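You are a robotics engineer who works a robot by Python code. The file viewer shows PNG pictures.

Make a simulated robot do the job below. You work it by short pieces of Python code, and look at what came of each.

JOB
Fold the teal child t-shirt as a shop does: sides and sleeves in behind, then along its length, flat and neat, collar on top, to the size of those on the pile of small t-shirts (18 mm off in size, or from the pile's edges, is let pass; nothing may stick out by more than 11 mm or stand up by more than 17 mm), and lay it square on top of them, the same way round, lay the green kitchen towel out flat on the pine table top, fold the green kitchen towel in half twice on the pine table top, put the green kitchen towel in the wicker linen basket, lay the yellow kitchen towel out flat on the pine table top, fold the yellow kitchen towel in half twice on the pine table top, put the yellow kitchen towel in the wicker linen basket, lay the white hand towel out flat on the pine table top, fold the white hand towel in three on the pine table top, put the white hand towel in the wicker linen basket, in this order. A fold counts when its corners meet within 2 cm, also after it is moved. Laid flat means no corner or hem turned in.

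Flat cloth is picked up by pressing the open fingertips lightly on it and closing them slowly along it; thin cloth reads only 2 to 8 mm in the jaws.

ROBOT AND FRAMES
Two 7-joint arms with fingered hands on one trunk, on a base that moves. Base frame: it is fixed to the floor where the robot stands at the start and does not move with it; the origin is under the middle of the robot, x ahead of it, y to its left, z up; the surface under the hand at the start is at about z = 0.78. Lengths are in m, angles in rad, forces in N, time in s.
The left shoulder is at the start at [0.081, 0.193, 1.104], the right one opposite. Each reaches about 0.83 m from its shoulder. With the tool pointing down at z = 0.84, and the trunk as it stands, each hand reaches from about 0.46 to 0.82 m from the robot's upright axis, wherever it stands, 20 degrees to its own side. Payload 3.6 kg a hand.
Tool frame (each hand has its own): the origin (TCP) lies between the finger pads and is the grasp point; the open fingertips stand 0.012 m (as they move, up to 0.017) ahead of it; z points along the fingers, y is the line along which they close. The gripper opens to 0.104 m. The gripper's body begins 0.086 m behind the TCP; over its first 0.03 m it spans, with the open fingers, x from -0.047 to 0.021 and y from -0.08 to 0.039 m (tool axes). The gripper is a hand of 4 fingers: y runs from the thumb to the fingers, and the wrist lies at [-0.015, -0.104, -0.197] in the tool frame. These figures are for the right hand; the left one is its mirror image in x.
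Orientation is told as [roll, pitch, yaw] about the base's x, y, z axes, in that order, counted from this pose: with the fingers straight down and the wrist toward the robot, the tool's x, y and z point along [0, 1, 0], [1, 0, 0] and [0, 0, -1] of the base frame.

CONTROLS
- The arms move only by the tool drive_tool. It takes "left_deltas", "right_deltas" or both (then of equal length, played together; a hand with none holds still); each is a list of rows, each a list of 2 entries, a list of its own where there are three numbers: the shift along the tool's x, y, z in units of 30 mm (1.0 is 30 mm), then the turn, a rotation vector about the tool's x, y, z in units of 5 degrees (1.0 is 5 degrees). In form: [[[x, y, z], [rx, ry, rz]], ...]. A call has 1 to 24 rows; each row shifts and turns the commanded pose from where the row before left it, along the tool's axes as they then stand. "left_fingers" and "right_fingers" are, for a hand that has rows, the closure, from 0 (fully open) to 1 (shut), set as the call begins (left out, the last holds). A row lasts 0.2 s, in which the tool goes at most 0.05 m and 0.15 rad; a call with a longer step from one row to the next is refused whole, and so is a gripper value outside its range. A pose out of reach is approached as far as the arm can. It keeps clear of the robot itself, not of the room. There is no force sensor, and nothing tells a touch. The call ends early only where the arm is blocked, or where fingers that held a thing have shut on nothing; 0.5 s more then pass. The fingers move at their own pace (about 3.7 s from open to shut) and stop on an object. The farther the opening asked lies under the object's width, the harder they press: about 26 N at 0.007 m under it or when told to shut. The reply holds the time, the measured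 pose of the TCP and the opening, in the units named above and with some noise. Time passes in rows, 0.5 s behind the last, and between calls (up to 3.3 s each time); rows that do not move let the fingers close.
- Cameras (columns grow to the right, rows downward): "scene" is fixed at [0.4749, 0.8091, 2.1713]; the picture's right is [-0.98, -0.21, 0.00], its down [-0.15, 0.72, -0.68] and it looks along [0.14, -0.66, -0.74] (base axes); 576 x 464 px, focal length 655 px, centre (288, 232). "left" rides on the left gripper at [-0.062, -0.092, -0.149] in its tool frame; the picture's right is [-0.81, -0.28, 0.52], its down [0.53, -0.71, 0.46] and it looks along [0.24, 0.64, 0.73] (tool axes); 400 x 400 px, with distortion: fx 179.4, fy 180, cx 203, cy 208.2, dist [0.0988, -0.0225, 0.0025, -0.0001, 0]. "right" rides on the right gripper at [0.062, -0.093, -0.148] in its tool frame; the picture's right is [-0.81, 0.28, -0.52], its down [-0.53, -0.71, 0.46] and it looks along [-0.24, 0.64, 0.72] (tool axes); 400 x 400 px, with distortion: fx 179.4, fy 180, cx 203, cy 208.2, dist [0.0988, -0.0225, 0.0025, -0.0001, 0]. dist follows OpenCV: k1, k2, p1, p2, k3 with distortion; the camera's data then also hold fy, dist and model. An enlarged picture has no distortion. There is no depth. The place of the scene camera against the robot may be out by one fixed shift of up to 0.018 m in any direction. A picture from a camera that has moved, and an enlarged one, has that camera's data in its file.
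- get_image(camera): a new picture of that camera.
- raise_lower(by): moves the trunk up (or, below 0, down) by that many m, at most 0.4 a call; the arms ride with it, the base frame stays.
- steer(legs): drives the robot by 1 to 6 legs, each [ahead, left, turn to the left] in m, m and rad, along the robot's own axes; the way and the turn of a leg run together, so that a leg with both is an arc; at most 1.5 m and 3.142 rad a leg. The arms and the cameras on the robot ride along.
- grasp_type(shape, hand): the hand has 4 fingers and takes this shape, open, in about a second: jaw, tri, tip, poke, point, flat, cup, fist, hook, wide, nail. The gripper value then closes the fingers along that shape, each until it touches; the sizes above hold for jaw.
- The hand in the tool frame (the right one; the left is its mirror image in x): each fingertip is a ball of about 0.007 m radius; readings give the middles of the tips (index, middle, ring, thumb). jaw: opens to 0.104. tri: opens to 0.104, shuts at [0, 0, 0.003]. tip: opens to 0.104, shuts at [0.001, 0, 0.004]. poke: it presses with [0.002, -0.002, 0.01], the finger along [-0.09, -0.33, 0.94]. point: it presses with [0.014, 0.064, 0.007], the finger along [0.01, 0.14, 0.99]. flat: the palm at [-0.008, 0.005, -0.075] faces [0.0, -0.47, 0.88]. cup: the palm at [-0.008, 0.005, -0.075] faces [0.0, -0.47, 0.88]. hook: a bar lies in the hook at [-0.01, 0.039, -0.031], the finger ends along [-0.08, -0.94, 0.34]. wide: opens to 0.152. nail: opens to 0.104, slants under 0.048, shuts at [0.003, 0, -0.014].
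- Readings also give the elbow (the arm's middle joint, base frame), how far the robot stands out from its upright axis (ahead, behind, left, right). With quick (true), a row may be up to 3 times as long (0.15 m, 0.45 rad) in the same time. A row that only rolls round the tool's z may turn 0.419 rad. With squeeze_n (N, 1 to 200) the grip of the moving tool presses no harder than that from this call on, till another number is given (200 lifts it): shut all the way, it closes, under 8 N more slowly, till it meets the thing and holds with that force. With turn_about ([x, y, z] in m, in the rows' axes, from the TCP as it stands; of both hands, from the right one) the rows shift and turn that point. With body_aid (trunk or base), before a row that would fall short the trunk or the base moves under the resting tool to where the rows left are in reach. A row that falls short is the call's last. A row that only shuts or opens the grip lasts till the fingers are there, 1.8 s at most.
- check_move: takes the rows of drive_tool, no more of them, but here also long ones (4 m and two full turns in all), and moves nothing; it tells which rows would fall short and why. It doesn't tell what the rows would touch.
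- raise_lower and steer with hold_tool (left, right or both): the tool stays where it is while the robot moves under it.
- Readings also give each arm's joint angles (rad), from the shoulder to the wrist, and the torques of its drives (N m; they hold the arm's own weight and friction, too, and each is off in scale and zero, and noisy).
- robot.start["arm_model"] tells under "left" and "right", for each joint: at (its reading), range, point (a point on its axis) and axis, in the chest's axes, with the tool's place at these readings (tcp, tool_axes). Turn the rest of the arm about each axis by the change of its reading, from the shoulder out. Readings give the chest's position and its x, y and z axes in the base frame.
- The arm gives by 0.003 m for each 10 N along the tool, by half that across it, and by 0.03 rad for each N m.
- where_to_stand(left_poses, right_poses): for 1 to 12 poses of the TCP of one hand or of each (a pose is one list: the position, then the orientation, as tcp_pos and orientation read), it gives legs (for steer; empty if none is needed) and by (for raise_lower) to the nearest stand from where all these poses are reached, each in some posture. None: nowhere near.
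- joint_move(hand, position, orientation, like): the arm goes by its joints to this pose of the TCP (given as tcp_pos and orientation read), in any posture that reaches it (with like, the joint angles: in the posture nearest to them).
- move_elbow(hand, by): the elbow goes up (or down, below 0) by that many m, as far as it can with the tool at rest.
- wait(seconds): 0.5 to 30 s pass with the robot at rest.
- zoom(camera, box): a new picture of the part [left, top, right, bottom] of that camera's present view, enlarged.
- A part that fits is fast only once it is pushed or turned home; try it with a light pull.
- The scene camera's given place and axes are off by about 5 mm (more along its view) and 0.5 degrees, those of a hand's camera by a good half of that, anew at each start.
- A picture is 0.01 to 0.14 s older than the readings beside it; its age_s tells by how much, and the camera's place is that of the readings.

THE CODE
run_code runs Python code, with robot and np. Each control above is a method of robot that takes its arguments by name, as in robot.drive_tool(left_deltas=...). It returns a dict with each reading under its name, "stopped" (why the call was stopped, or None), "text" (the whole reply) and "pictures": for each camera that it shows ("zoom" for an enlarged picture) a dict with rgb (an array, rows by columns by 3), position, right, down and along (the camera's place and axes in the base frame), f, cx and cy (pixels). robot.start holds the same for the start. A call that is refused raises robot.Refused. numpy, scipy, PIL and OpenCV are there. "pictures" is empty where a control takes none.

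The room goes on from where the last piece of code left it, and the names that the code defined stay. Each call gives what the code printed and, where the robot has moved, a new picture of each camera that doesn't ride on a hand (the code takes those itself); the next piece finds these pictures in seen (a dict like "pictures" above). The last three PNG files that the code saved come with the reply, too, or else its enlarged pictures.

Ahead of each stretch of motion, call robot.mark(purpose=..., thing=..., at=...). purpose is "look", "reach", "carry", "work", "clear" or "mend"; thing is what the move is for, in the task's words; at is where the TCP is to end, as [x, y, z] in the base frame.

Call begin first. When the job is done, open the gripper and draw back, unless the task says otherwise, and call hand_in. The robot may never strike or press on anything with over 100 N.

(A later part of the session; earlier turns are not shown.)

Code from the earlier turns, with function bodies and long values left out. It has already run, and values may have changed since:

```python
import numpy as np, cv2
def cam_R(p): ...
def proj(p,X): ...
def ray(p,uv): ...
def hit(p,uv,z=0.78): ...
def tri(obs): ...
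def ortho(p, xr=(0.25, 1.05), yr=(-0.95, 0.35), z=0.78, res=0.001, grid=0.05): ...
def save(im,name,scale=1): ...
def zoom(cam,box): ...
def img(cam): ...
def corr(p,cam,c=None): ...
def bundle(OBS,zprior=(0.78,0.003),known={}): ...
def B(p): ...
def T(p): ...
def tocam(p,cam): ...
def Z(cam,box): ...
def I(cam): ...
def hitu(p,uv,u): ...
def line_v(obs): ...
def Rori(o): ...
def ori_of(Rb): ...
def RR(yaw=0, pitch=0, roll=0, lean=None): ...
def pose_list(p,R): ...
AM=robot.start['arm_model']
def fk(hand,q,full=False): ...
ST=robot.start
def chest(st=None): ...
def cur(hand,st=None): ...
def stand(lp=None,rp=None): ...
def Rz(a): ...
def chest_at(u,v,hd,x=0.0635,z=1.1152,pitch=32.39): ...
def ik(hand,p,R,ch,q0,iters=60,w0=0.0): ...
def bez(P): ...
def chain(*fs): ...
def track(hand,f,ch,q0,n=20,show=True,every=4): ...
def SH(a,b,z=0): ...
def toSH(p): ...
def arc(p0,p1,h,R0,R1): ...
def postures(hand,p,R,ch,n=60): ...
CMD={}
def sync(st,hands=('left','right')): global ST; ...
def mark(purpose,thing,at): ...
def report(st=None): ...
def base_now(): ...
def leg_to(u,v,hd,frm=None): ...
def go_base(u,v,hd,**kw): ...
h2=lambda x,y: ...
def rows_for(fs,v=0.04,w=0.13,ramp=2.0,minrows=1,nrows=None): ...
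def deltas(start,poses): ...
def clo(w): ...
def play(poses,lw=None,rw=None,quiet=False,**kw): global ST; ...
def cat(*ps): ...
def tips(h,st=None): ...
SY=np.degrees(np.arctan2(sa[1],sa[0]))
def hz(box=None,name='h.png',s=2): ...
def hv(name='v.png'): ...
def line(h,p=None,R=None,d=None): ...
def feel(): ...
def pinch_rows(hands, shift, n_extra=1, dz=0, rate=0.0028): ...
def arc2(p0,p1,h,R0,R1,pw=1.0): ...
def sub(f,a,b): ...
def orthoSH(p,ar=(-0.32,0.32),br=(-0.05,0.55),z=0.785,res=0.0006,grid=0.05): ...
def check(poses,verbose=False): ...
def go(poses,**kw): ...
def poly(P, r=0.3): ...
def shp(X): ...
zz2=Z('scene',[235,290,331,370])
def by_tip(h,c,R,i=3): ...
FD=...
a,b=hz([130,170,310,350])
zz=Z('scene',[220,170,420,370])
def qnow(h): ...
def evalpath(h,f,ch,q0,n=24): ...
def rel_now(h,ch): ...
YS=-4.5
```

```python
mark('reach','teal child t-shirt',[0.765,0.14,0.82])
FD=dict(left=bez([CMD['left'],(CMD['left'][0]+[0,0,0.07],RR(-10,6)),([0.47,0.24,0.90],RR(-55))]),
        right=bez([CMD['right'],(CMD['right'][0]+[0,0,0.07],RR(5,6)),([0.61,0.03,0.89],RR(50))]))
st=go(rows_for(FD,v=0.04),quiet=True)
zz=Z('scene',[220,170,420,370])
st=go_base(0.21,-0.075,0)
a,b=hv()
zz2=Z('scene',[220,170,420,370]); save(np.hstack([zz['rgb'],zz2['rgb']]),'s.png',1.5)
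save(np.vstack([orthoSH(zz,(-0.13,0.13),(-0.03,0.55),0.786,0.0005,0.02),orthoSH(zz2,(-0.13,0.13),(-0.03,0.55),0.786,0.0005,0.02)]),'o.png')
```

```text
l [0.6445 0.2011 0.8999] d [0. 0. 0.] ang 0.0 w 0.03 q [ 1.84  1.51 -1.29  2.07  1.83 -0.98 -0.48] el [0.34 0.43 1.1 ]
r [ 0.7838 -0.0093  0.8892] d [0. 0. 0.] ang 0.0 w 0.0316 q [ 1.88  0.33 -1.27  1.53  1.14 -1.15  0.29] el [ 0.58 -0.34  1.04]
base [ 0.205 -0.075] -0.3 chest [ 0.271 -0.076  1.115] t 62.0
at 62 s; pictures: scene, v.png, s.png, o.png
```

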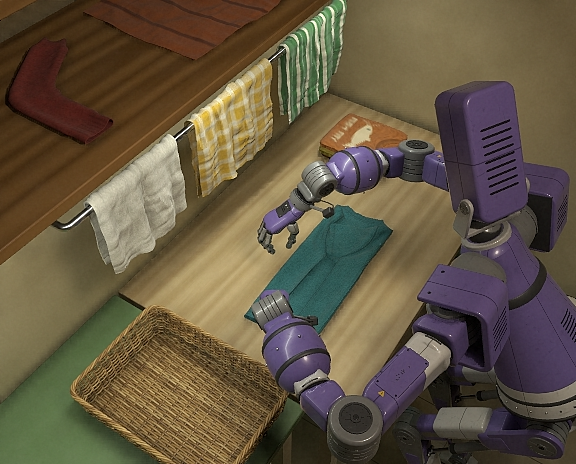

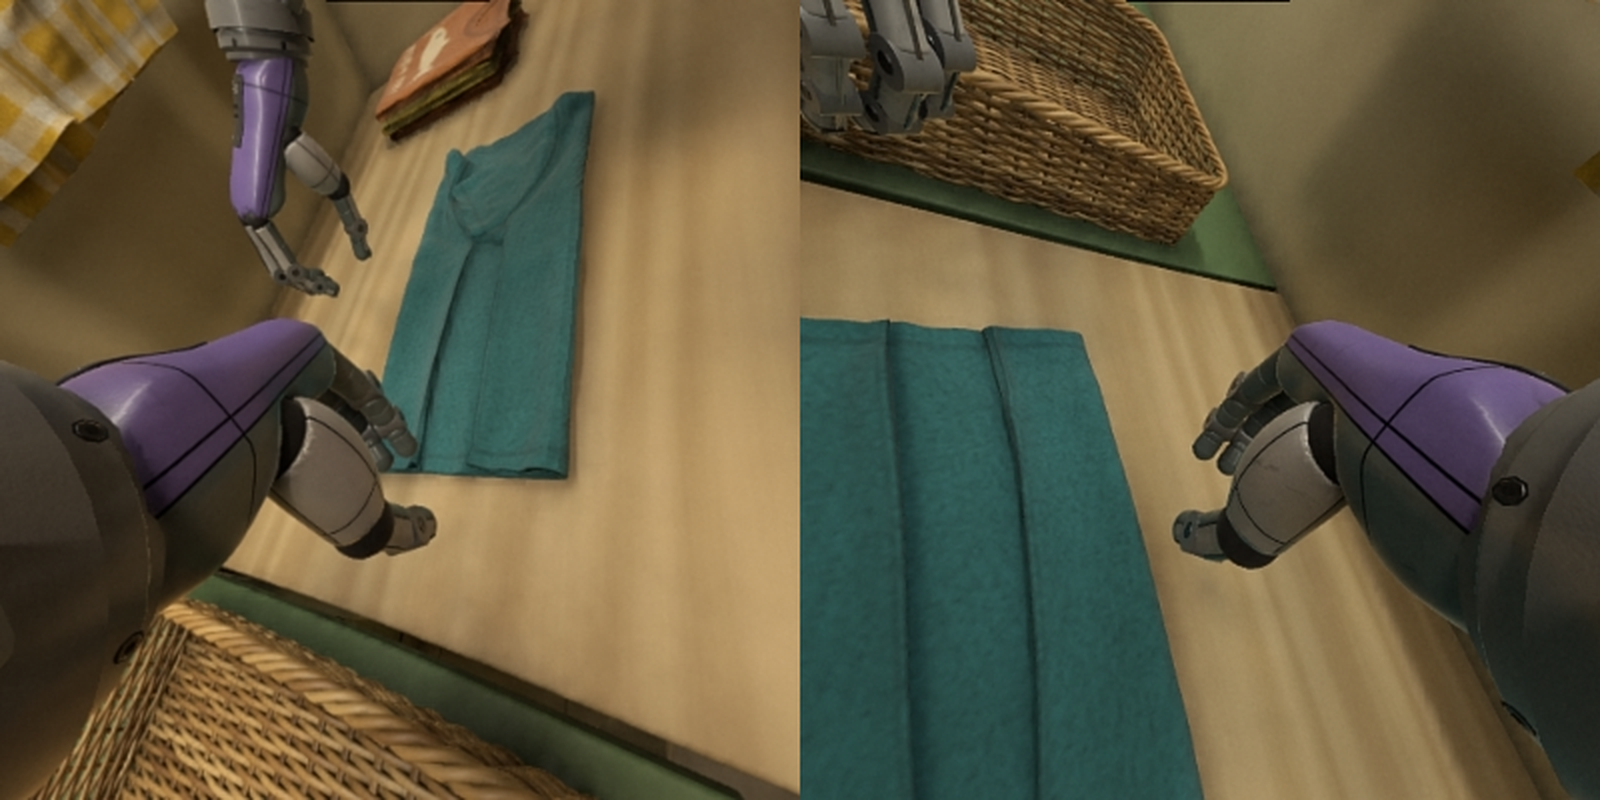

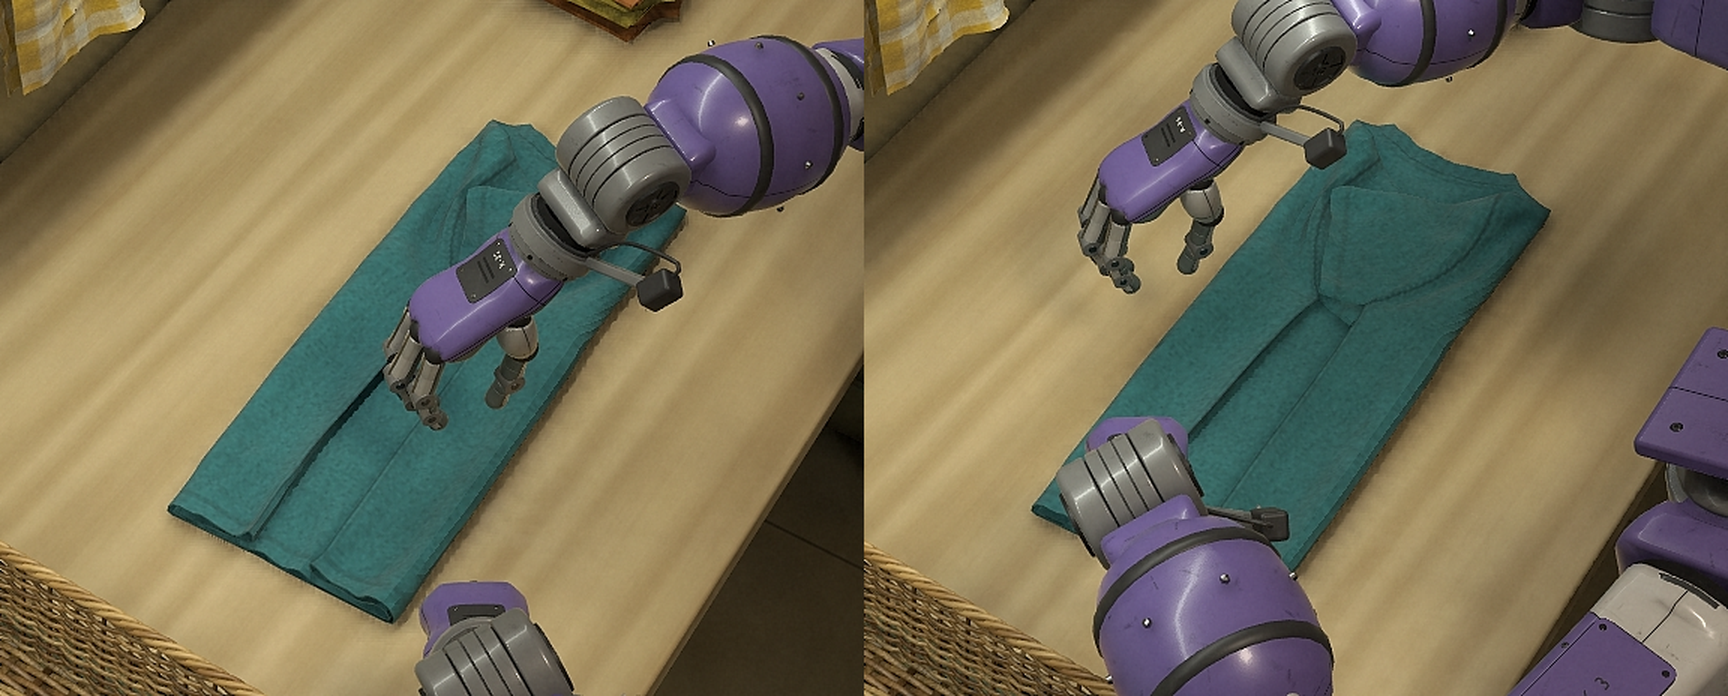

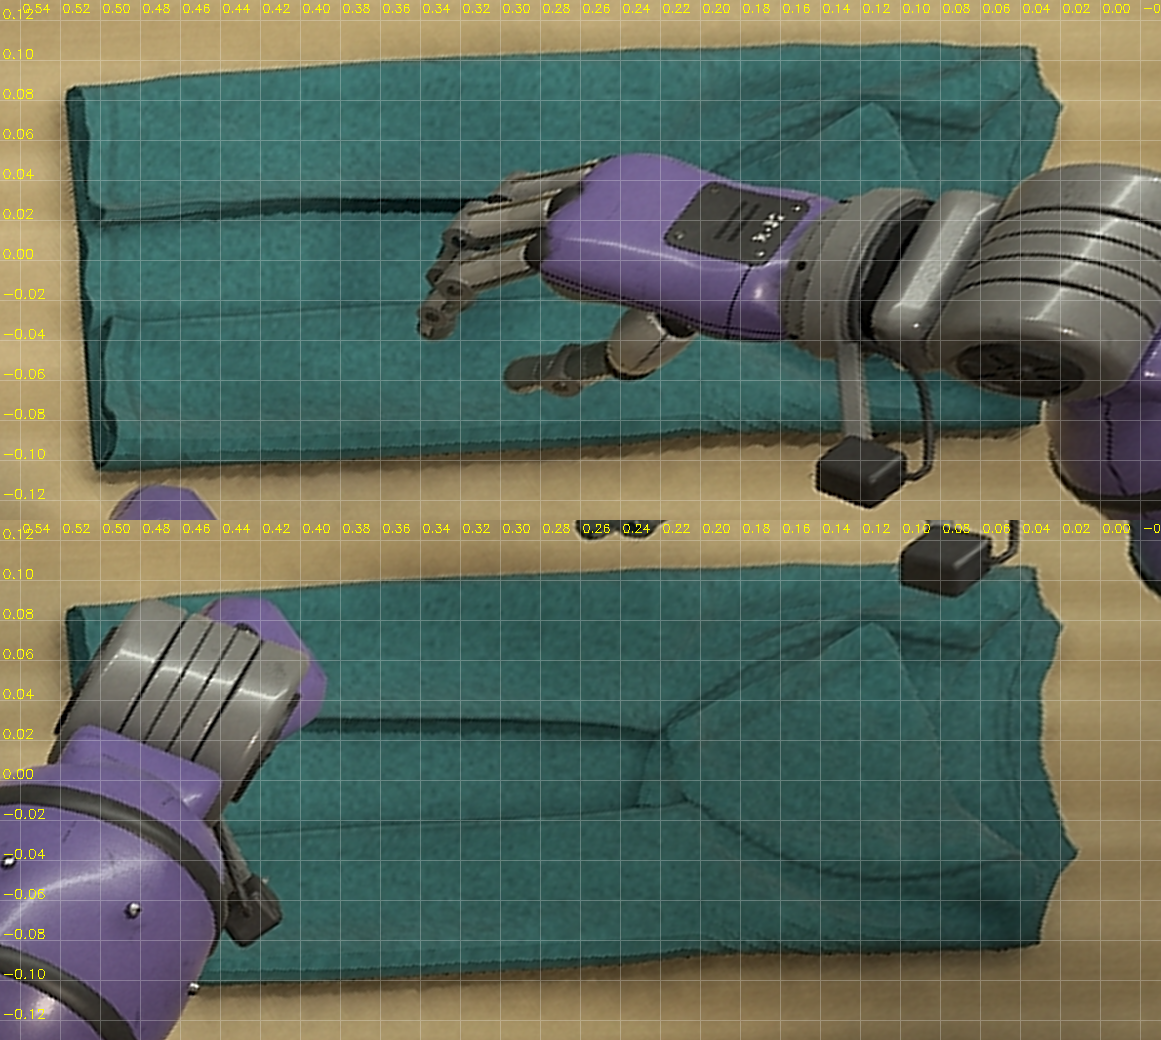

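```python
GL=SH(-0.088,0.488,0.7918); RL=RR(-73,6); GR=SH(0.068,0.500,0.7915); RRt=RR(80,-4)
mark('reach','teal child t-shirt',GR)
up=np.array([0,0,1.])
FD=dict(left=bez([CMD['left'],(GL+up*0.08,RL),(GL+up*0.018,RL)]),right=bez([CMD['right'],(GR+up*0.08,RRt),(GR+up*0.018,RRt)]))
P_=rows_for(FD,v=0.035,minrows=6)
full=cat(P_,rows_for(dict(left=poly([(GL,RL),(SH(-0.076,0.27,0.99),RR(-70,0)),(SH(-0.064,0.068,0.812),RR(-68,-12))],0.2),right=poly([(GR,RRt),(SH(0.076,0.275,0.99),RR(78,6)),(SH(0.085,0.068,0.812),RR(77,24))],0.2))))
print(check(full))
st=go(P_,lw=0.04,rw=0.04); feel()
a,b=hz([130,170,310,350])
zz=Z('scene',[220,220,380,380]); save(zz['rgb'],'s.png',2)
```

```text
True
l [0.6082 0.1443 0.8106] d [-0.6  0.9  0.8] ang 0.3 w 0.0386 q [ 1.64  1.43 -1.41  2.09  1.93 -0.75 -0.9 ] el [0.36 0.42 1.08]
r [0.7646 0.1502 0.8099] d [-0.4 -0.   0.4] ang 0.1 w 0.0402 q [ 1.91 -0.28 -1.47  0.68  1.59 -1.   -0.55] el [ 0.57 -0.16  1.04]
base [ 0.206 -0.075] -0.3 chest [ 0.271 -0.076  1.115] t 64.7
l tips [[-5.8, 26.9, 3.4], [11.5, 27.2, 3.9], [26.9, 28.2, 1.2], [-0.2, -28.0, 2.6]] tq [8.57, 5.65, 5.89, 1.72, 0.74, 0.38, 0.06] tipz [0.8029 0.8024 0.8052 0.7982]
r tips [[5.7, 27.4, 4.2], [-11.1, 27.4, 4.3], [-27.0, 26.4, 0.2], [0.3, -27.9, 3.2]] tq [14.51, -1.8, 3.63, 2.76, 0.32, 0.47, 0.1] tipz [0.7967 0.7966 0.8008 0.8017]
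at 65 s; pictures: scene, h.png, s.png
```

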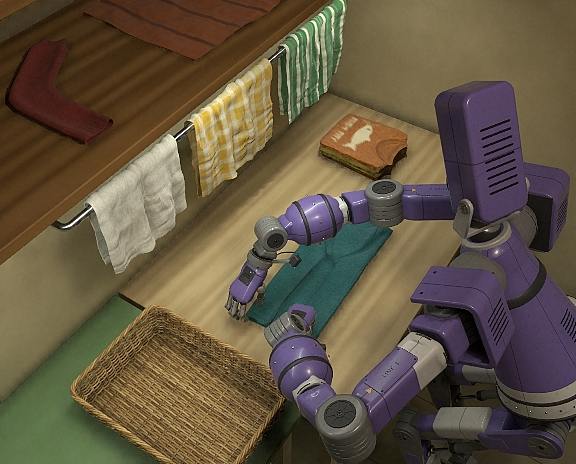

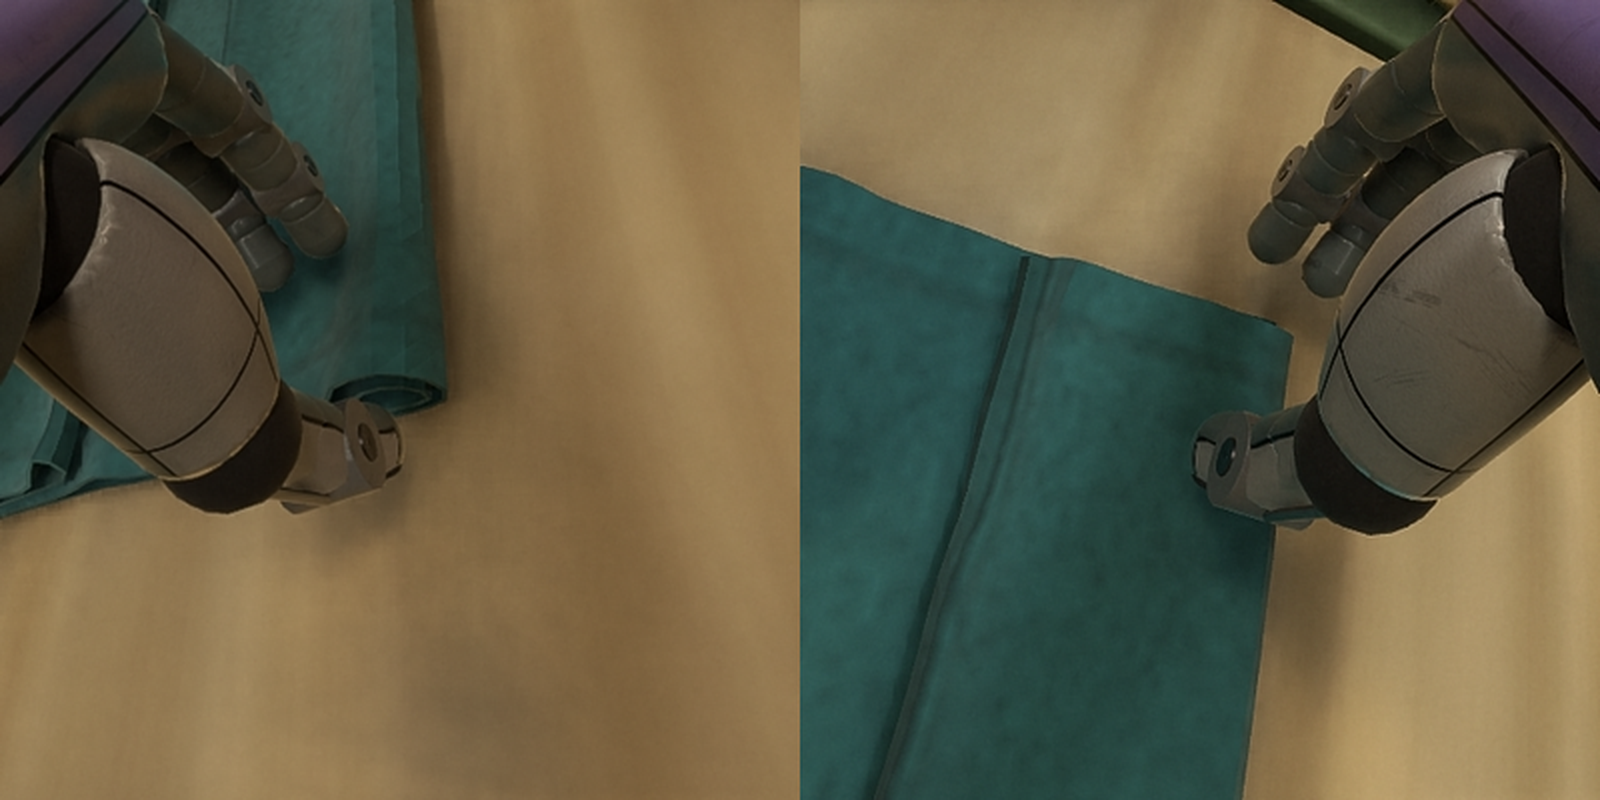

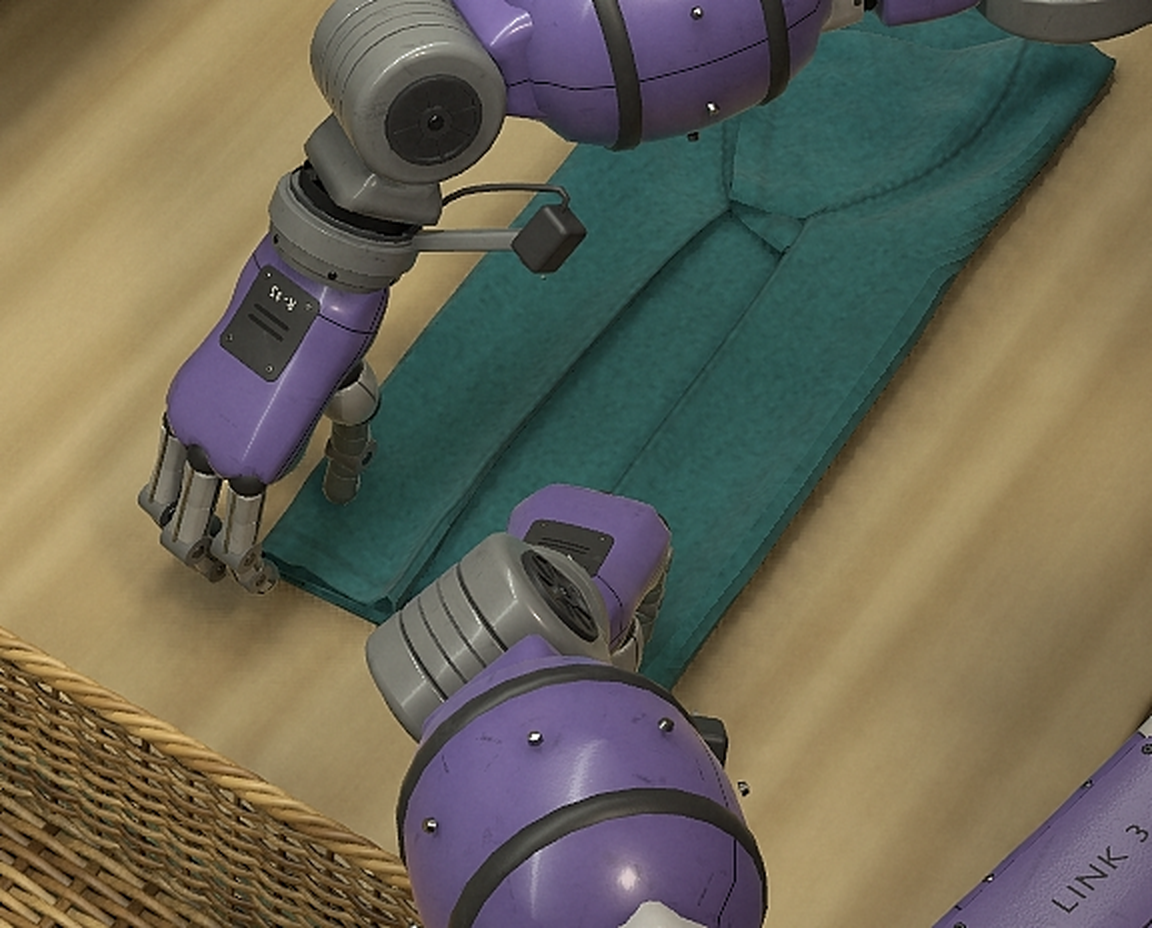

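```python
st=go(rows_for(dict(left=line('left',GL),right=line('right',GR)),v=0.008,ramp=1)); feel()
st=play(pinch_rows(['left','right'],dict(left=0.017,right=-0.019),2,rate=0.003),lw=0,rw=0); feel()
a,b=hz([130,170,310,350])
zz=Z('scene',[220,180,420,380]); save(zz['rgb'],'s.png',2)
save(orthoSH(zz,(-0.13,0.13),(-0.03,0.55),0.786,0.0005,0.02),'o.png')
```

```text
l [0.608  0.1445 0.7947] d [-0.8  1.   2.9] ang 0.3 w 0.039 q [ 1.6   1.42 -1.42  2.07  1.92 -0.72 -0.93] el [0.36 0.42 1.07]
r [0.7642 0.1506 0.7932] d [-0.9  0.3  1.7] ang 0.1 w 0.0402 q [ 1.87 -0.29 -1.46  0.63  1.58 -0.97 -0.58] el [ 0.57 -0.15  1.03]
base [ 0.206 -0.075] -0.3 chest [ 0.27  -0.076  1.116] t 65.8
l tips [[-5.8, 26.9, 3.4], [11.5, 27.2, 3.9], [26.9, 28.2, 1.2], [-0.2, -28.0, 2.6]] tq [7.15, 4.71, 4.18, 1.41, 0.3, 0.13, 0.09] tipz [0.787  0.7865 0.7893 0.7823]
r tips [[5.8, 25.9, 3.4], [-11.1, 27.4, 4.3], [-27.0, 26.4, 0.2], [0.3, -27.9, 3.2]] tq [12.58, -2.01, 3.02, 2.67, 0.25, 0.25, 0.05] tipz [0.781  0.78   0.7842 0.785 ]
l [0.6137 0.1266 0.7947] d [-0.  -0.6  2.9] ang 0.4 w 0.0 q [ 1.6   1.37 -1.42  2.08  1.86 -0.7  -0.86] el [0.37 0.42 1.06]
r [0.7602 0.1315 0.7941] d [-1.5 -0.   2.6] ang 0.3 w 0.0 q [ 1.87 -0.19 -1.48  0.8   1.55 -0.98 -0.5 ] el [ 0.58 -0.18  1.03]
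base [ 0.206 -0.075] -0.3 chest [ 0.27  -0.076  1.115] t 68.1
l tips [[-6.1, 3.3, 3.5], [9.3, 3.8, 4.2], [26.7, -0.3, 0.1], [2.0, -11.2, 4.2]] tq [6.62, 5.28, 3.95, 0.94, 0.25, -0.14, 0.04] tipz [0.7846 0.784  0.7877 0.7823]
r tips [[4.3, 4.1, 3.7], [-11.7, 0.4, 5.1], [-27.2, 0.0, 0.3], [-0.2, -10.0, 3.8]] tq [12.63, -1.59, 3.2, 2.4, 0.03, 0.44, 0.07] tipz [0.7831 0.782  0.7867 0.784 ]
at 68 s; pictures: scene, h.png, s.png, o.png
```

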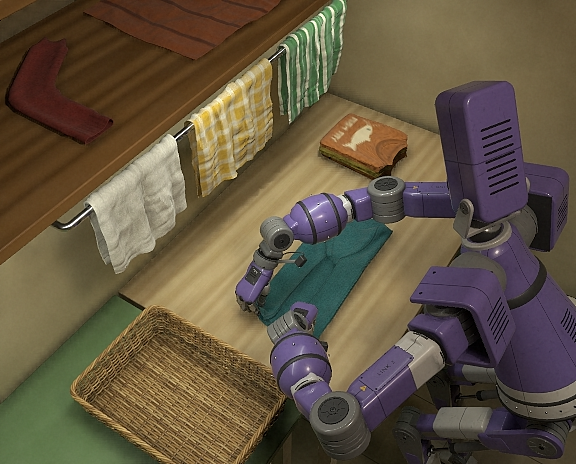

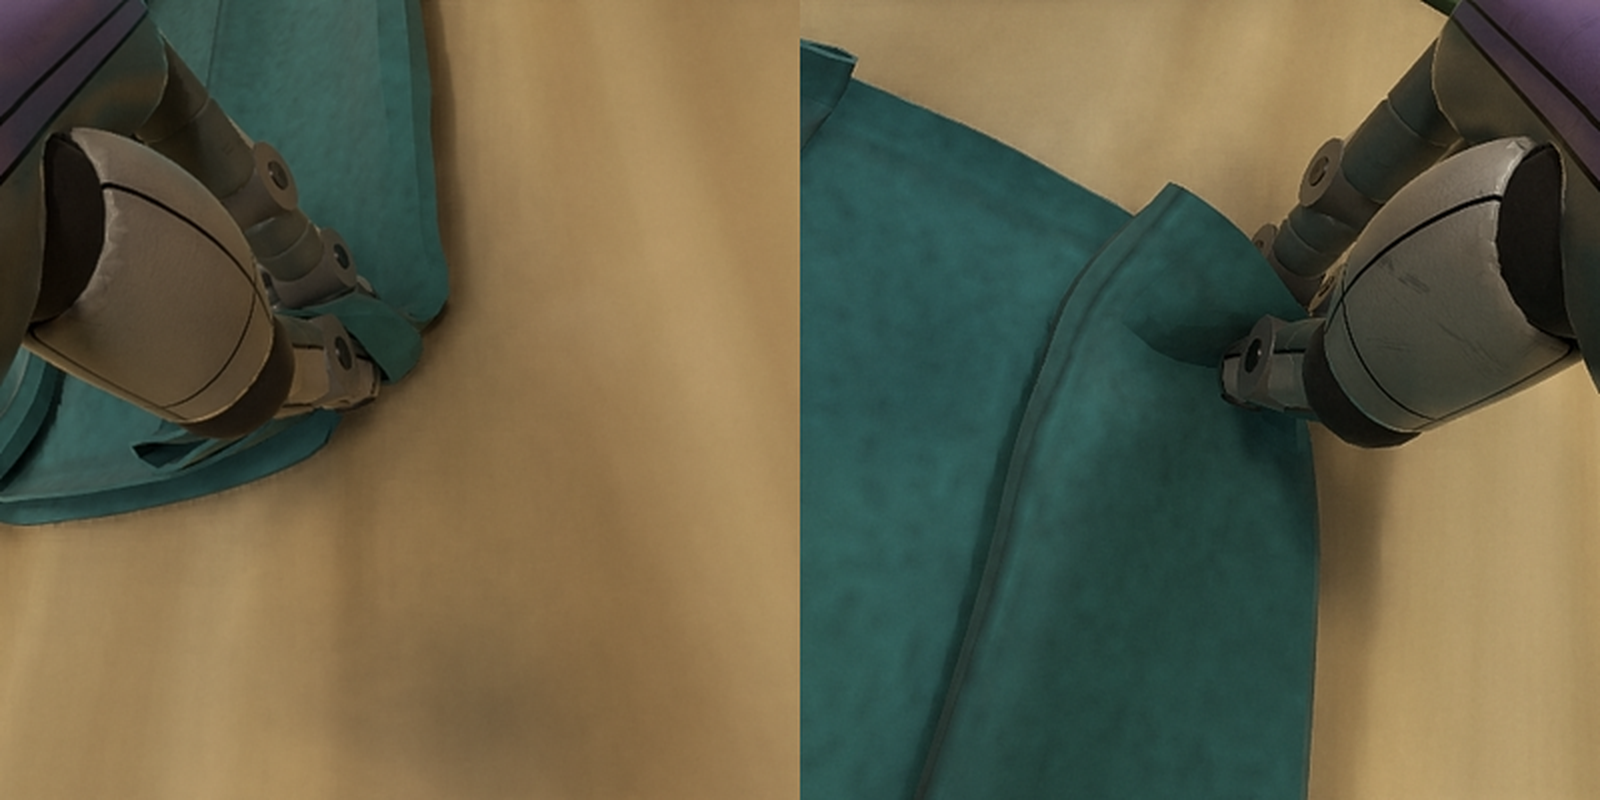

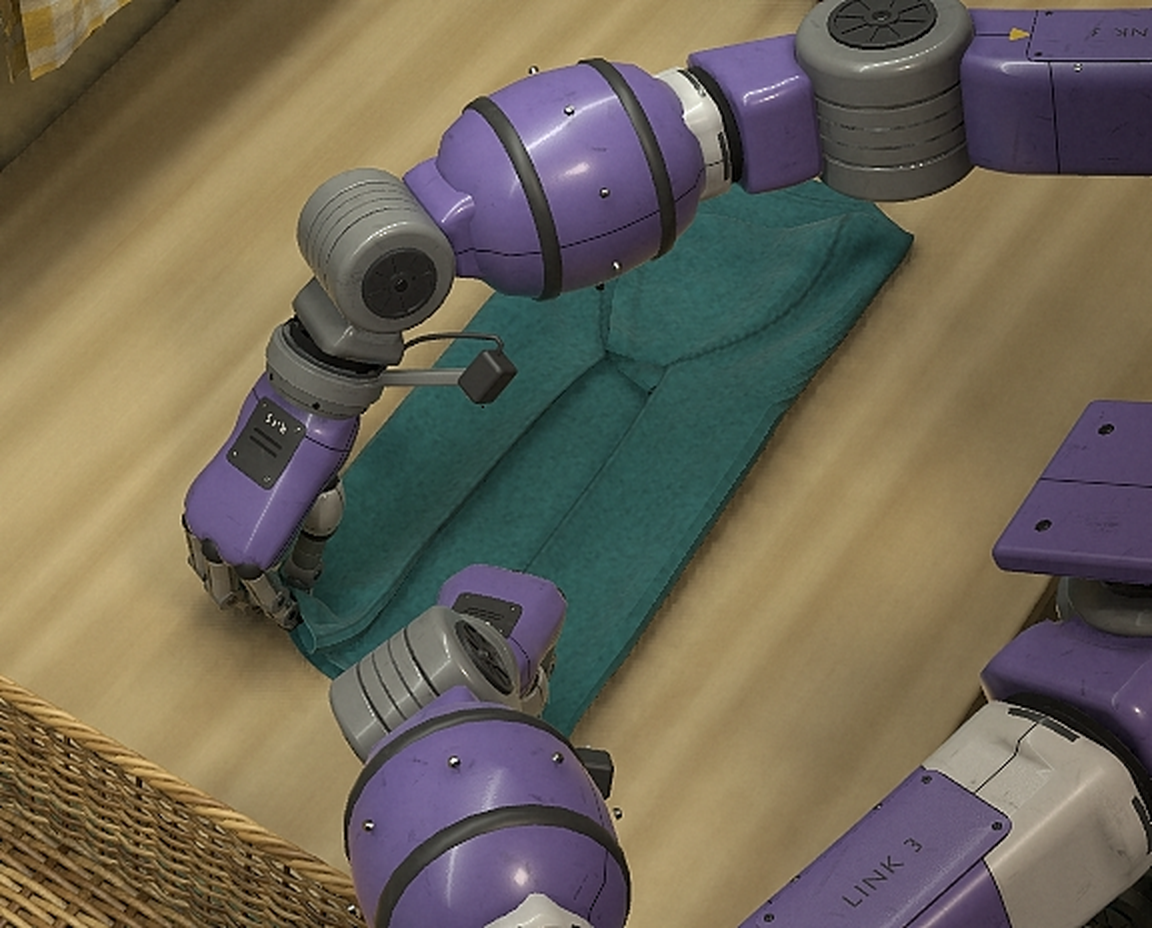

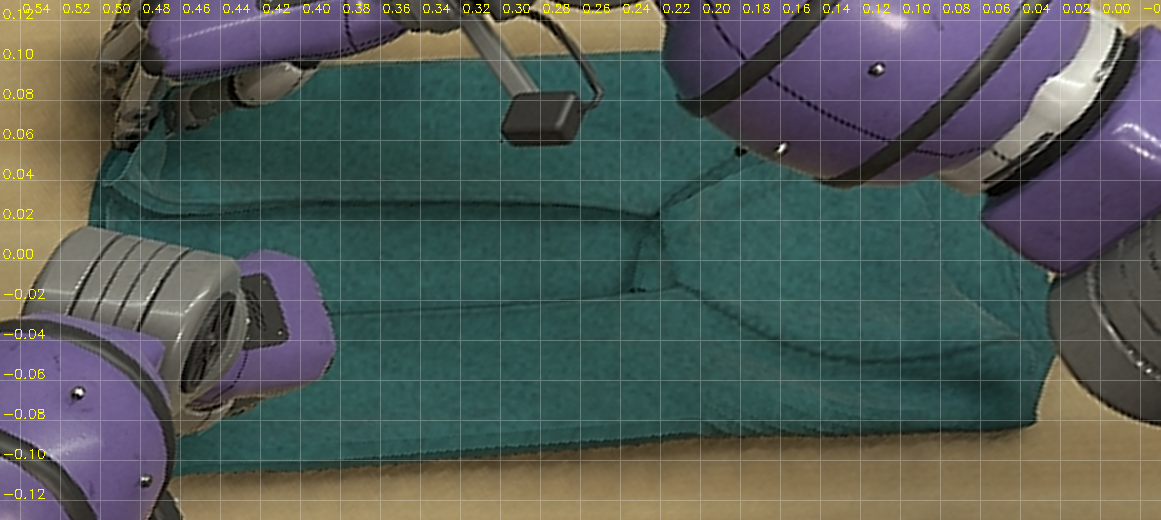

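```python
print([shp(CMD[h][0]) for h in CMD])
mark('work','teal child t-shirt',SH(0.085,0.07,0.814))
FD=dict(left=bez([CMD['left'],(SH(-0.078,0.35,0.915),RR(-71,2)),(SH(-0.075,0.285,0.968),RR(-70,0))]),right=bez([CMD['right'],(SH(0.071,0.356,0.918),RR(79,2)),(SH(0.074,0.29,0.972),RR(78,6))]))
st=go(rows_for(FD,v=0.03))
a,b=hv()
zz=Z('scene',[220,160,420,360]); save(zz['rgb'],'s.png',2)
```

```text
[array([-0.0825,  0.4719,  0.7918]), array([0.0653, 0.4812, 0.7915])]
l [ 0.6139 -0.0599  0.9685] d [-1.1 -0.   0.5] ang 0.3 w 0.0 q [ 2.1   0.8  -1.32  2.23  1.54 -1.14  0.24] el [0.53 0.32 1.11]
r [ 0.7633 -0.0601  0.9731] d [-0.8 -0.2  1.1] ang 0.2 w 0.0 q [ 2.04  0.52 -1.26  1.52  1.76 -1.13 -0.42] el [ 0.57 -0.4   1.09]
base [ 0.206 -0.075] -0.3 chest [ 0.271 -0.076  1.117] t 71.1
at 71 s; pictures: scene, v.png, s.png
```

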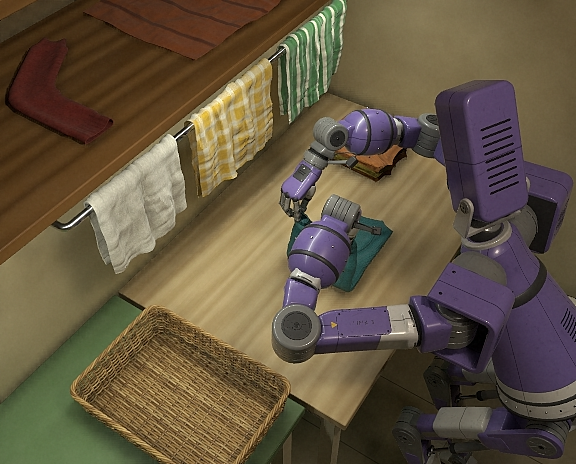

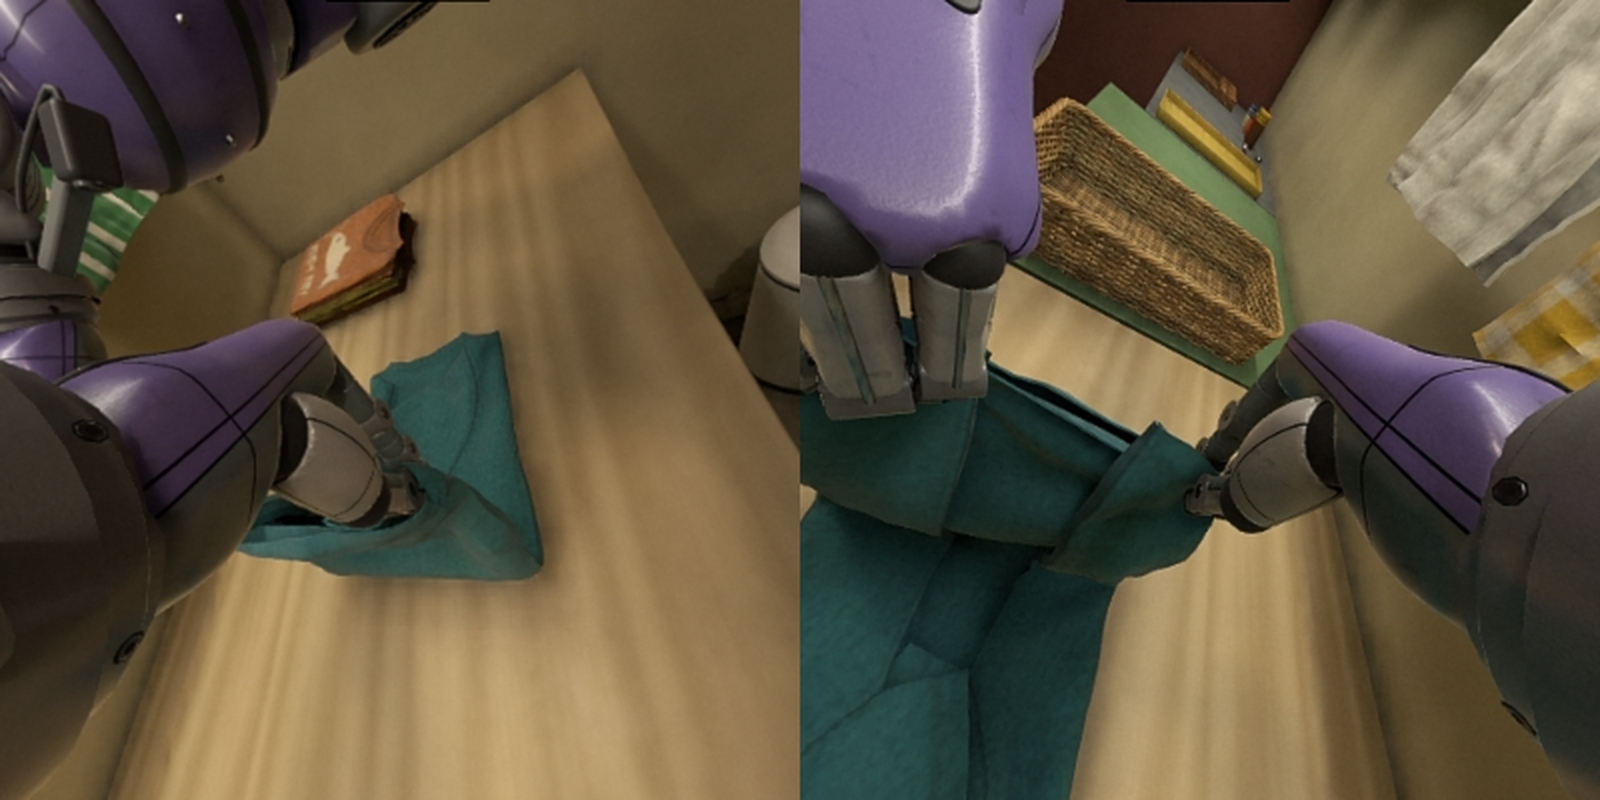

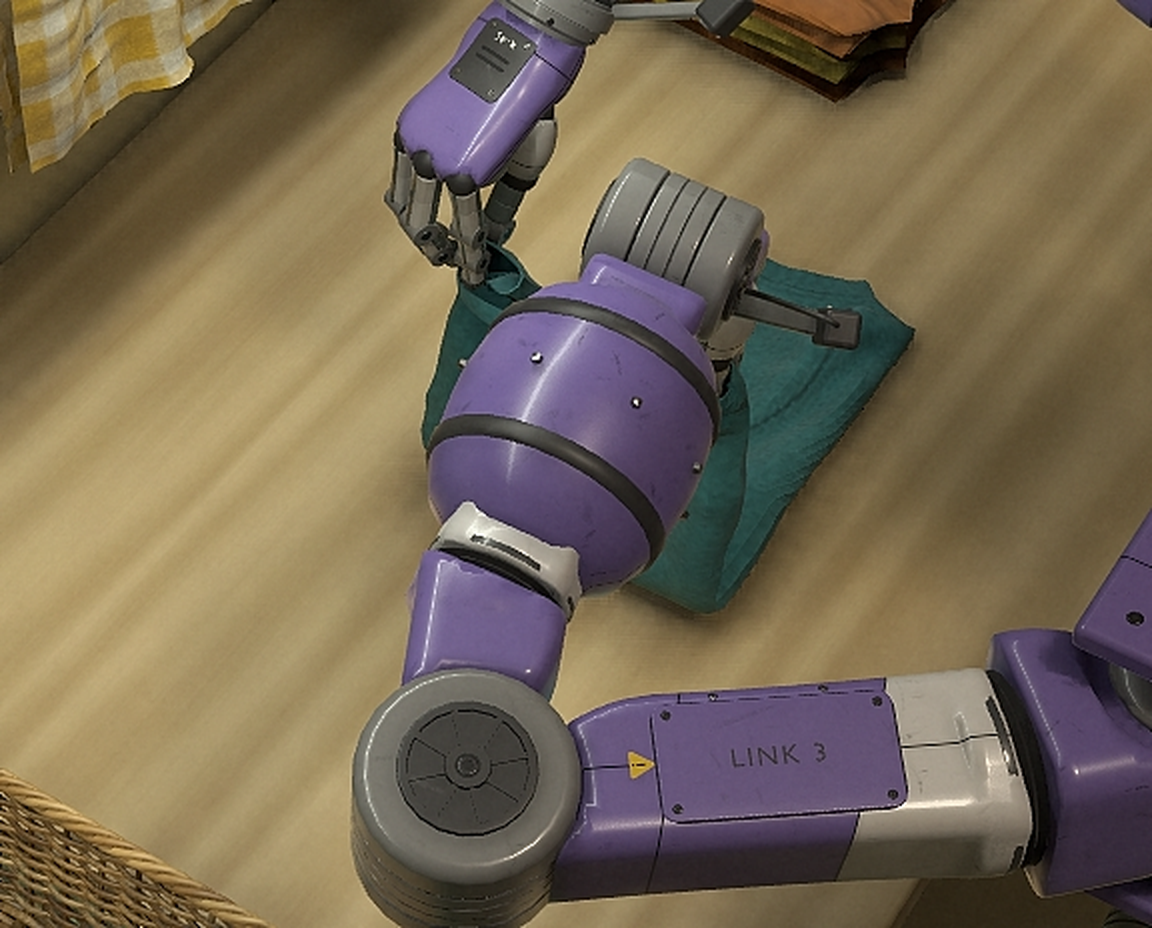

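```python
FD=dict(left=bez([CMD['left'],(SH(-0.073,0.24,0.975),RR(-70,-2)),(SH(-0.068,0.15,0.89),RR(-69,-8)),(SH(-0.066,0.080,0.820),RR(-68,-14))]),
        right=bez([CMD['right'],(SH(0.078,0.245,0.98),RR(78,10)),(SH(0.083,0.153,0.892),RR(78,18)),(SH(0.085,0.080,0.820),RR(77,24))]))
st=go(rows_for(FD,v=0.028))
a,b=hv()
zz=Z('scene',[280,160,420,300]); save(zz['rgb'],'s.png',2)
save(np.vstack([orthoSH(p,(-0.13,0.13),(-0.03,0.33),0.788,0.0005,0.02) for p in(zz,a,b)]),'o.png')
```

```text
l [ 0.6168 -0.2651  0.82  ] d [-0.4 -0.   0. ] ang 0.2 w 0.0 q [ 1.98 -0.02 -1.62  1.58  1.23 -1.16  0.47] el [0.6  0.08 1.06]
r [ 0.7667 -0.2705  0.8199] d [-1.4 -0.5 -0.1] ang 0.1 w 0.0 q [ 1.47  0.92 -0.99  1.32  2.22 -1.08 -1.36] el [ 0.46 -0.5   0.99]
base [ 0.206 -0.075] -0.3 chest [ 0.271 -0.076  1.115] t 74.0
at 74 s; pictures: scene, v.png, s.png, o.png
```

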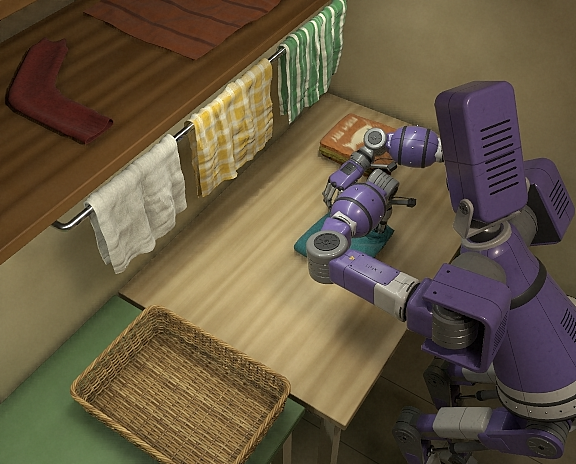

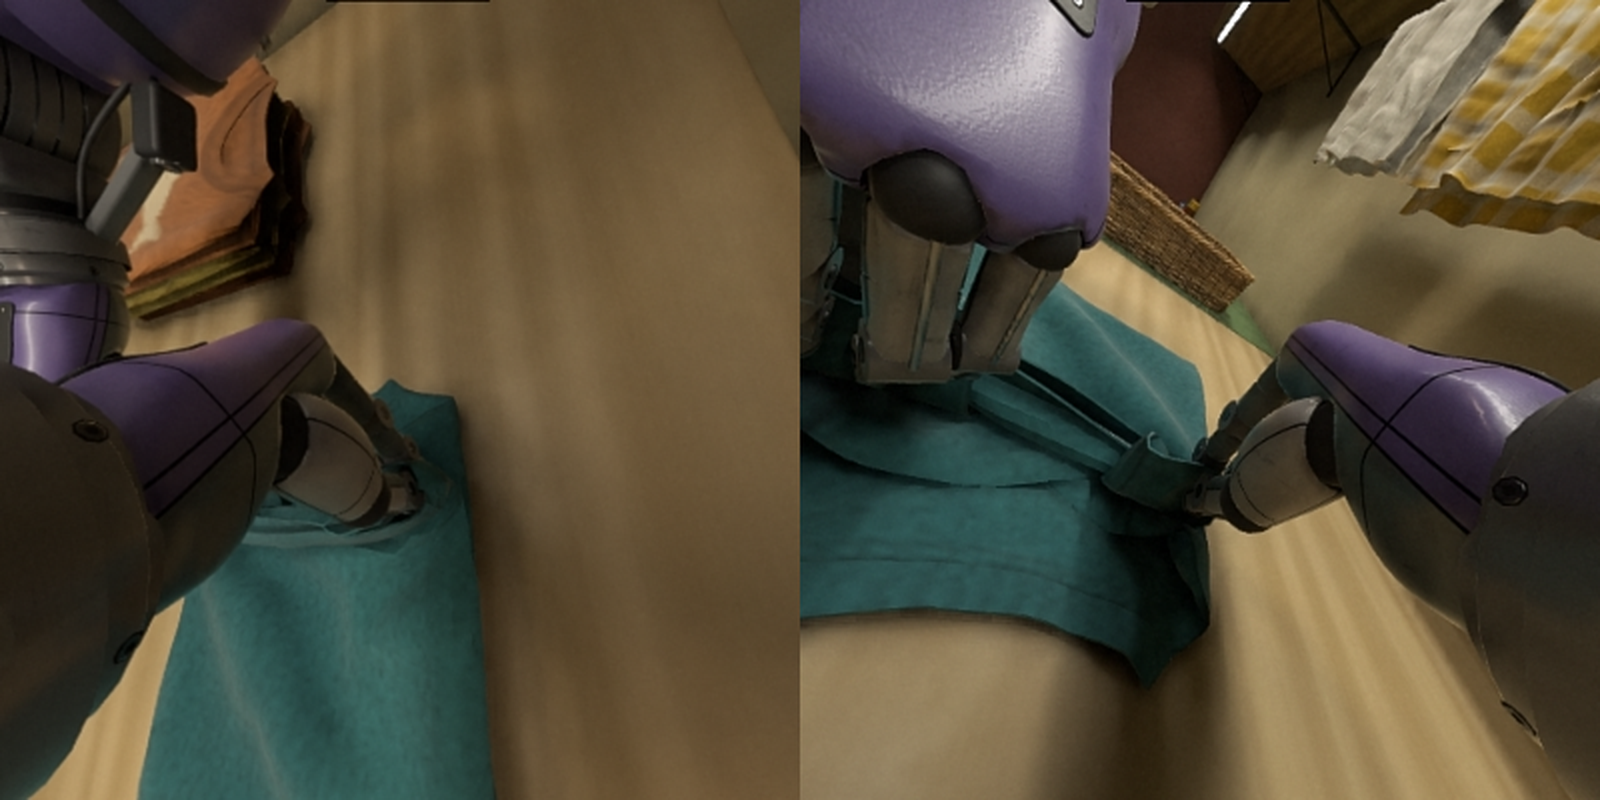

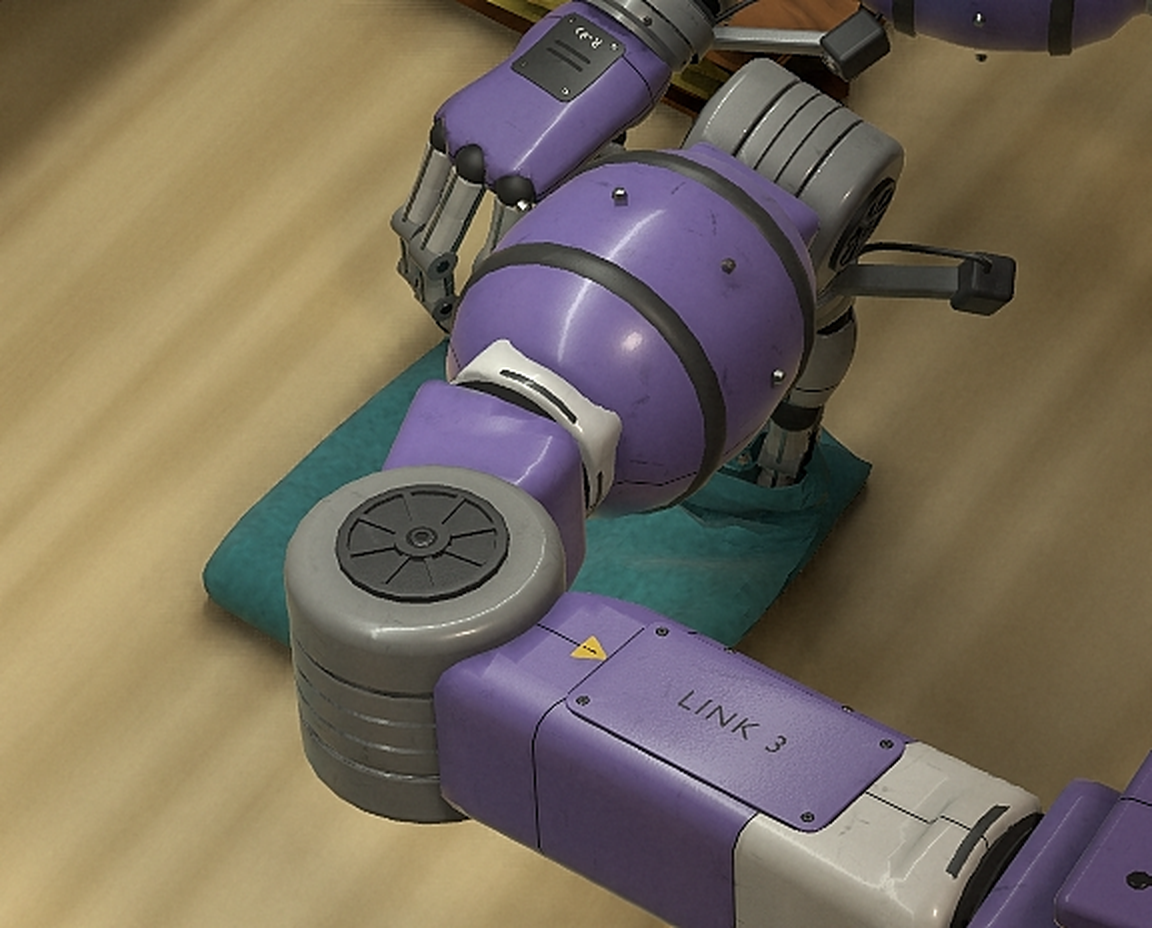

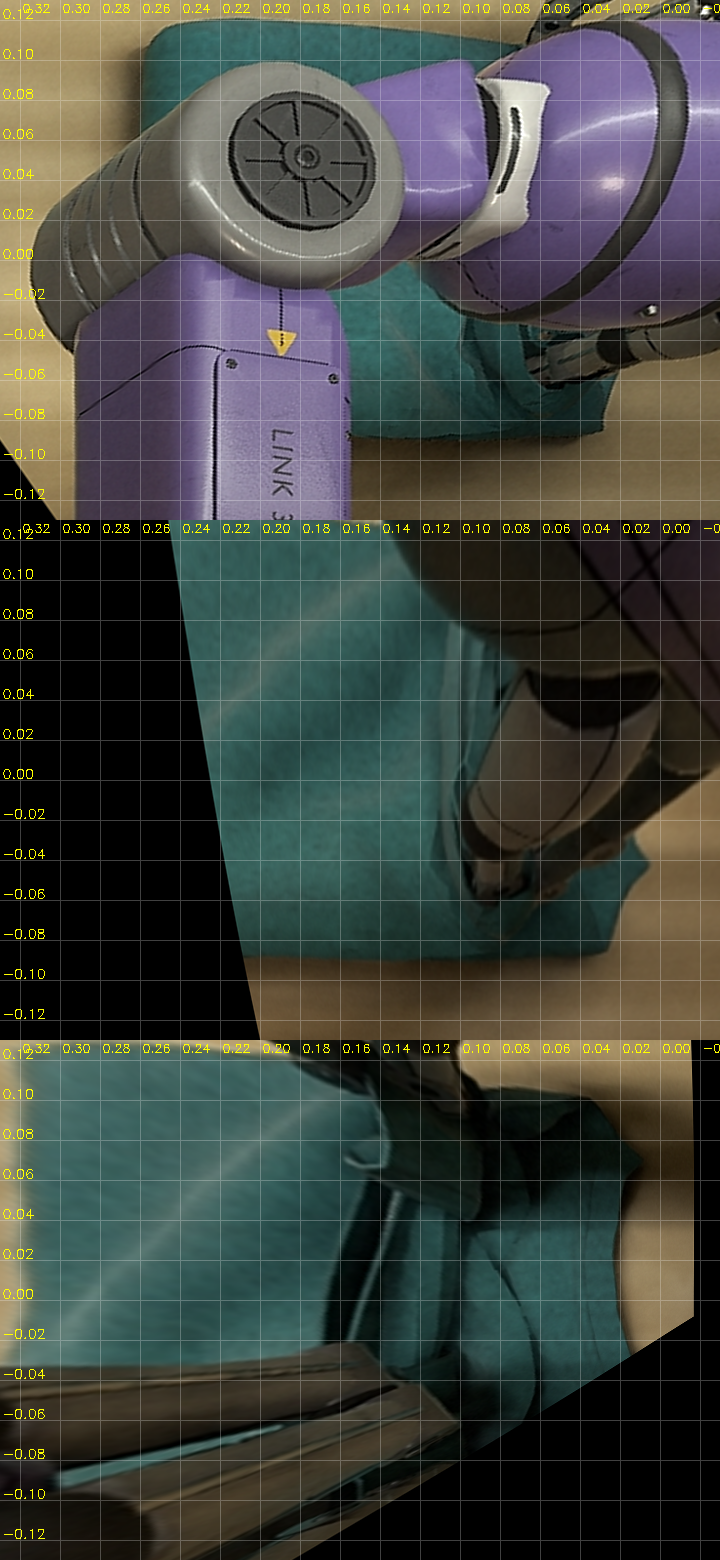

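```python
FD=dict(left=line('left',SH(-0.066,0.062,0.814)),right=line('right',SH(0.084,0.061,0.814)))
st=go(rows_for(FD,v=0.008,ramp=1))
a,b=hv()
zz=Z('scene',[280,190,380,290]); save(zz['rgb'],'s.png',2)
za=Z('left',[60,230,300,400])
save(np.vstack([orthoSH(p,(-0.13,0.13),(-0.03,0.33),0.795,0.0005,0.02) for p in(zz,za)]),'o.png')
```

```text
l [ 0.6163 -0.2827  0.8141] d [-0.3  0.4  0.1] ang 0.3 w 0.0 q [ 1.96 -0.08 -1.63  1.52  1.22 -1.16  0.46] el [0.59 0.06 1.05]
r [ 0.7652 -0.289   0.8145] d [-1.3  0.1  0.5] ang 0.3 w 0.0 q [ 1.46  0.93 -0.97  1.28  2.24 -1.13 -1.41] el [ 0.46 -0.5   0.99]
base [ 0.206 -0.075] -0.3 chest [ 0.271 -0.076  1.115] t 75.2
at 78 s; pictures: scene, v.png, s.png, o.png
```

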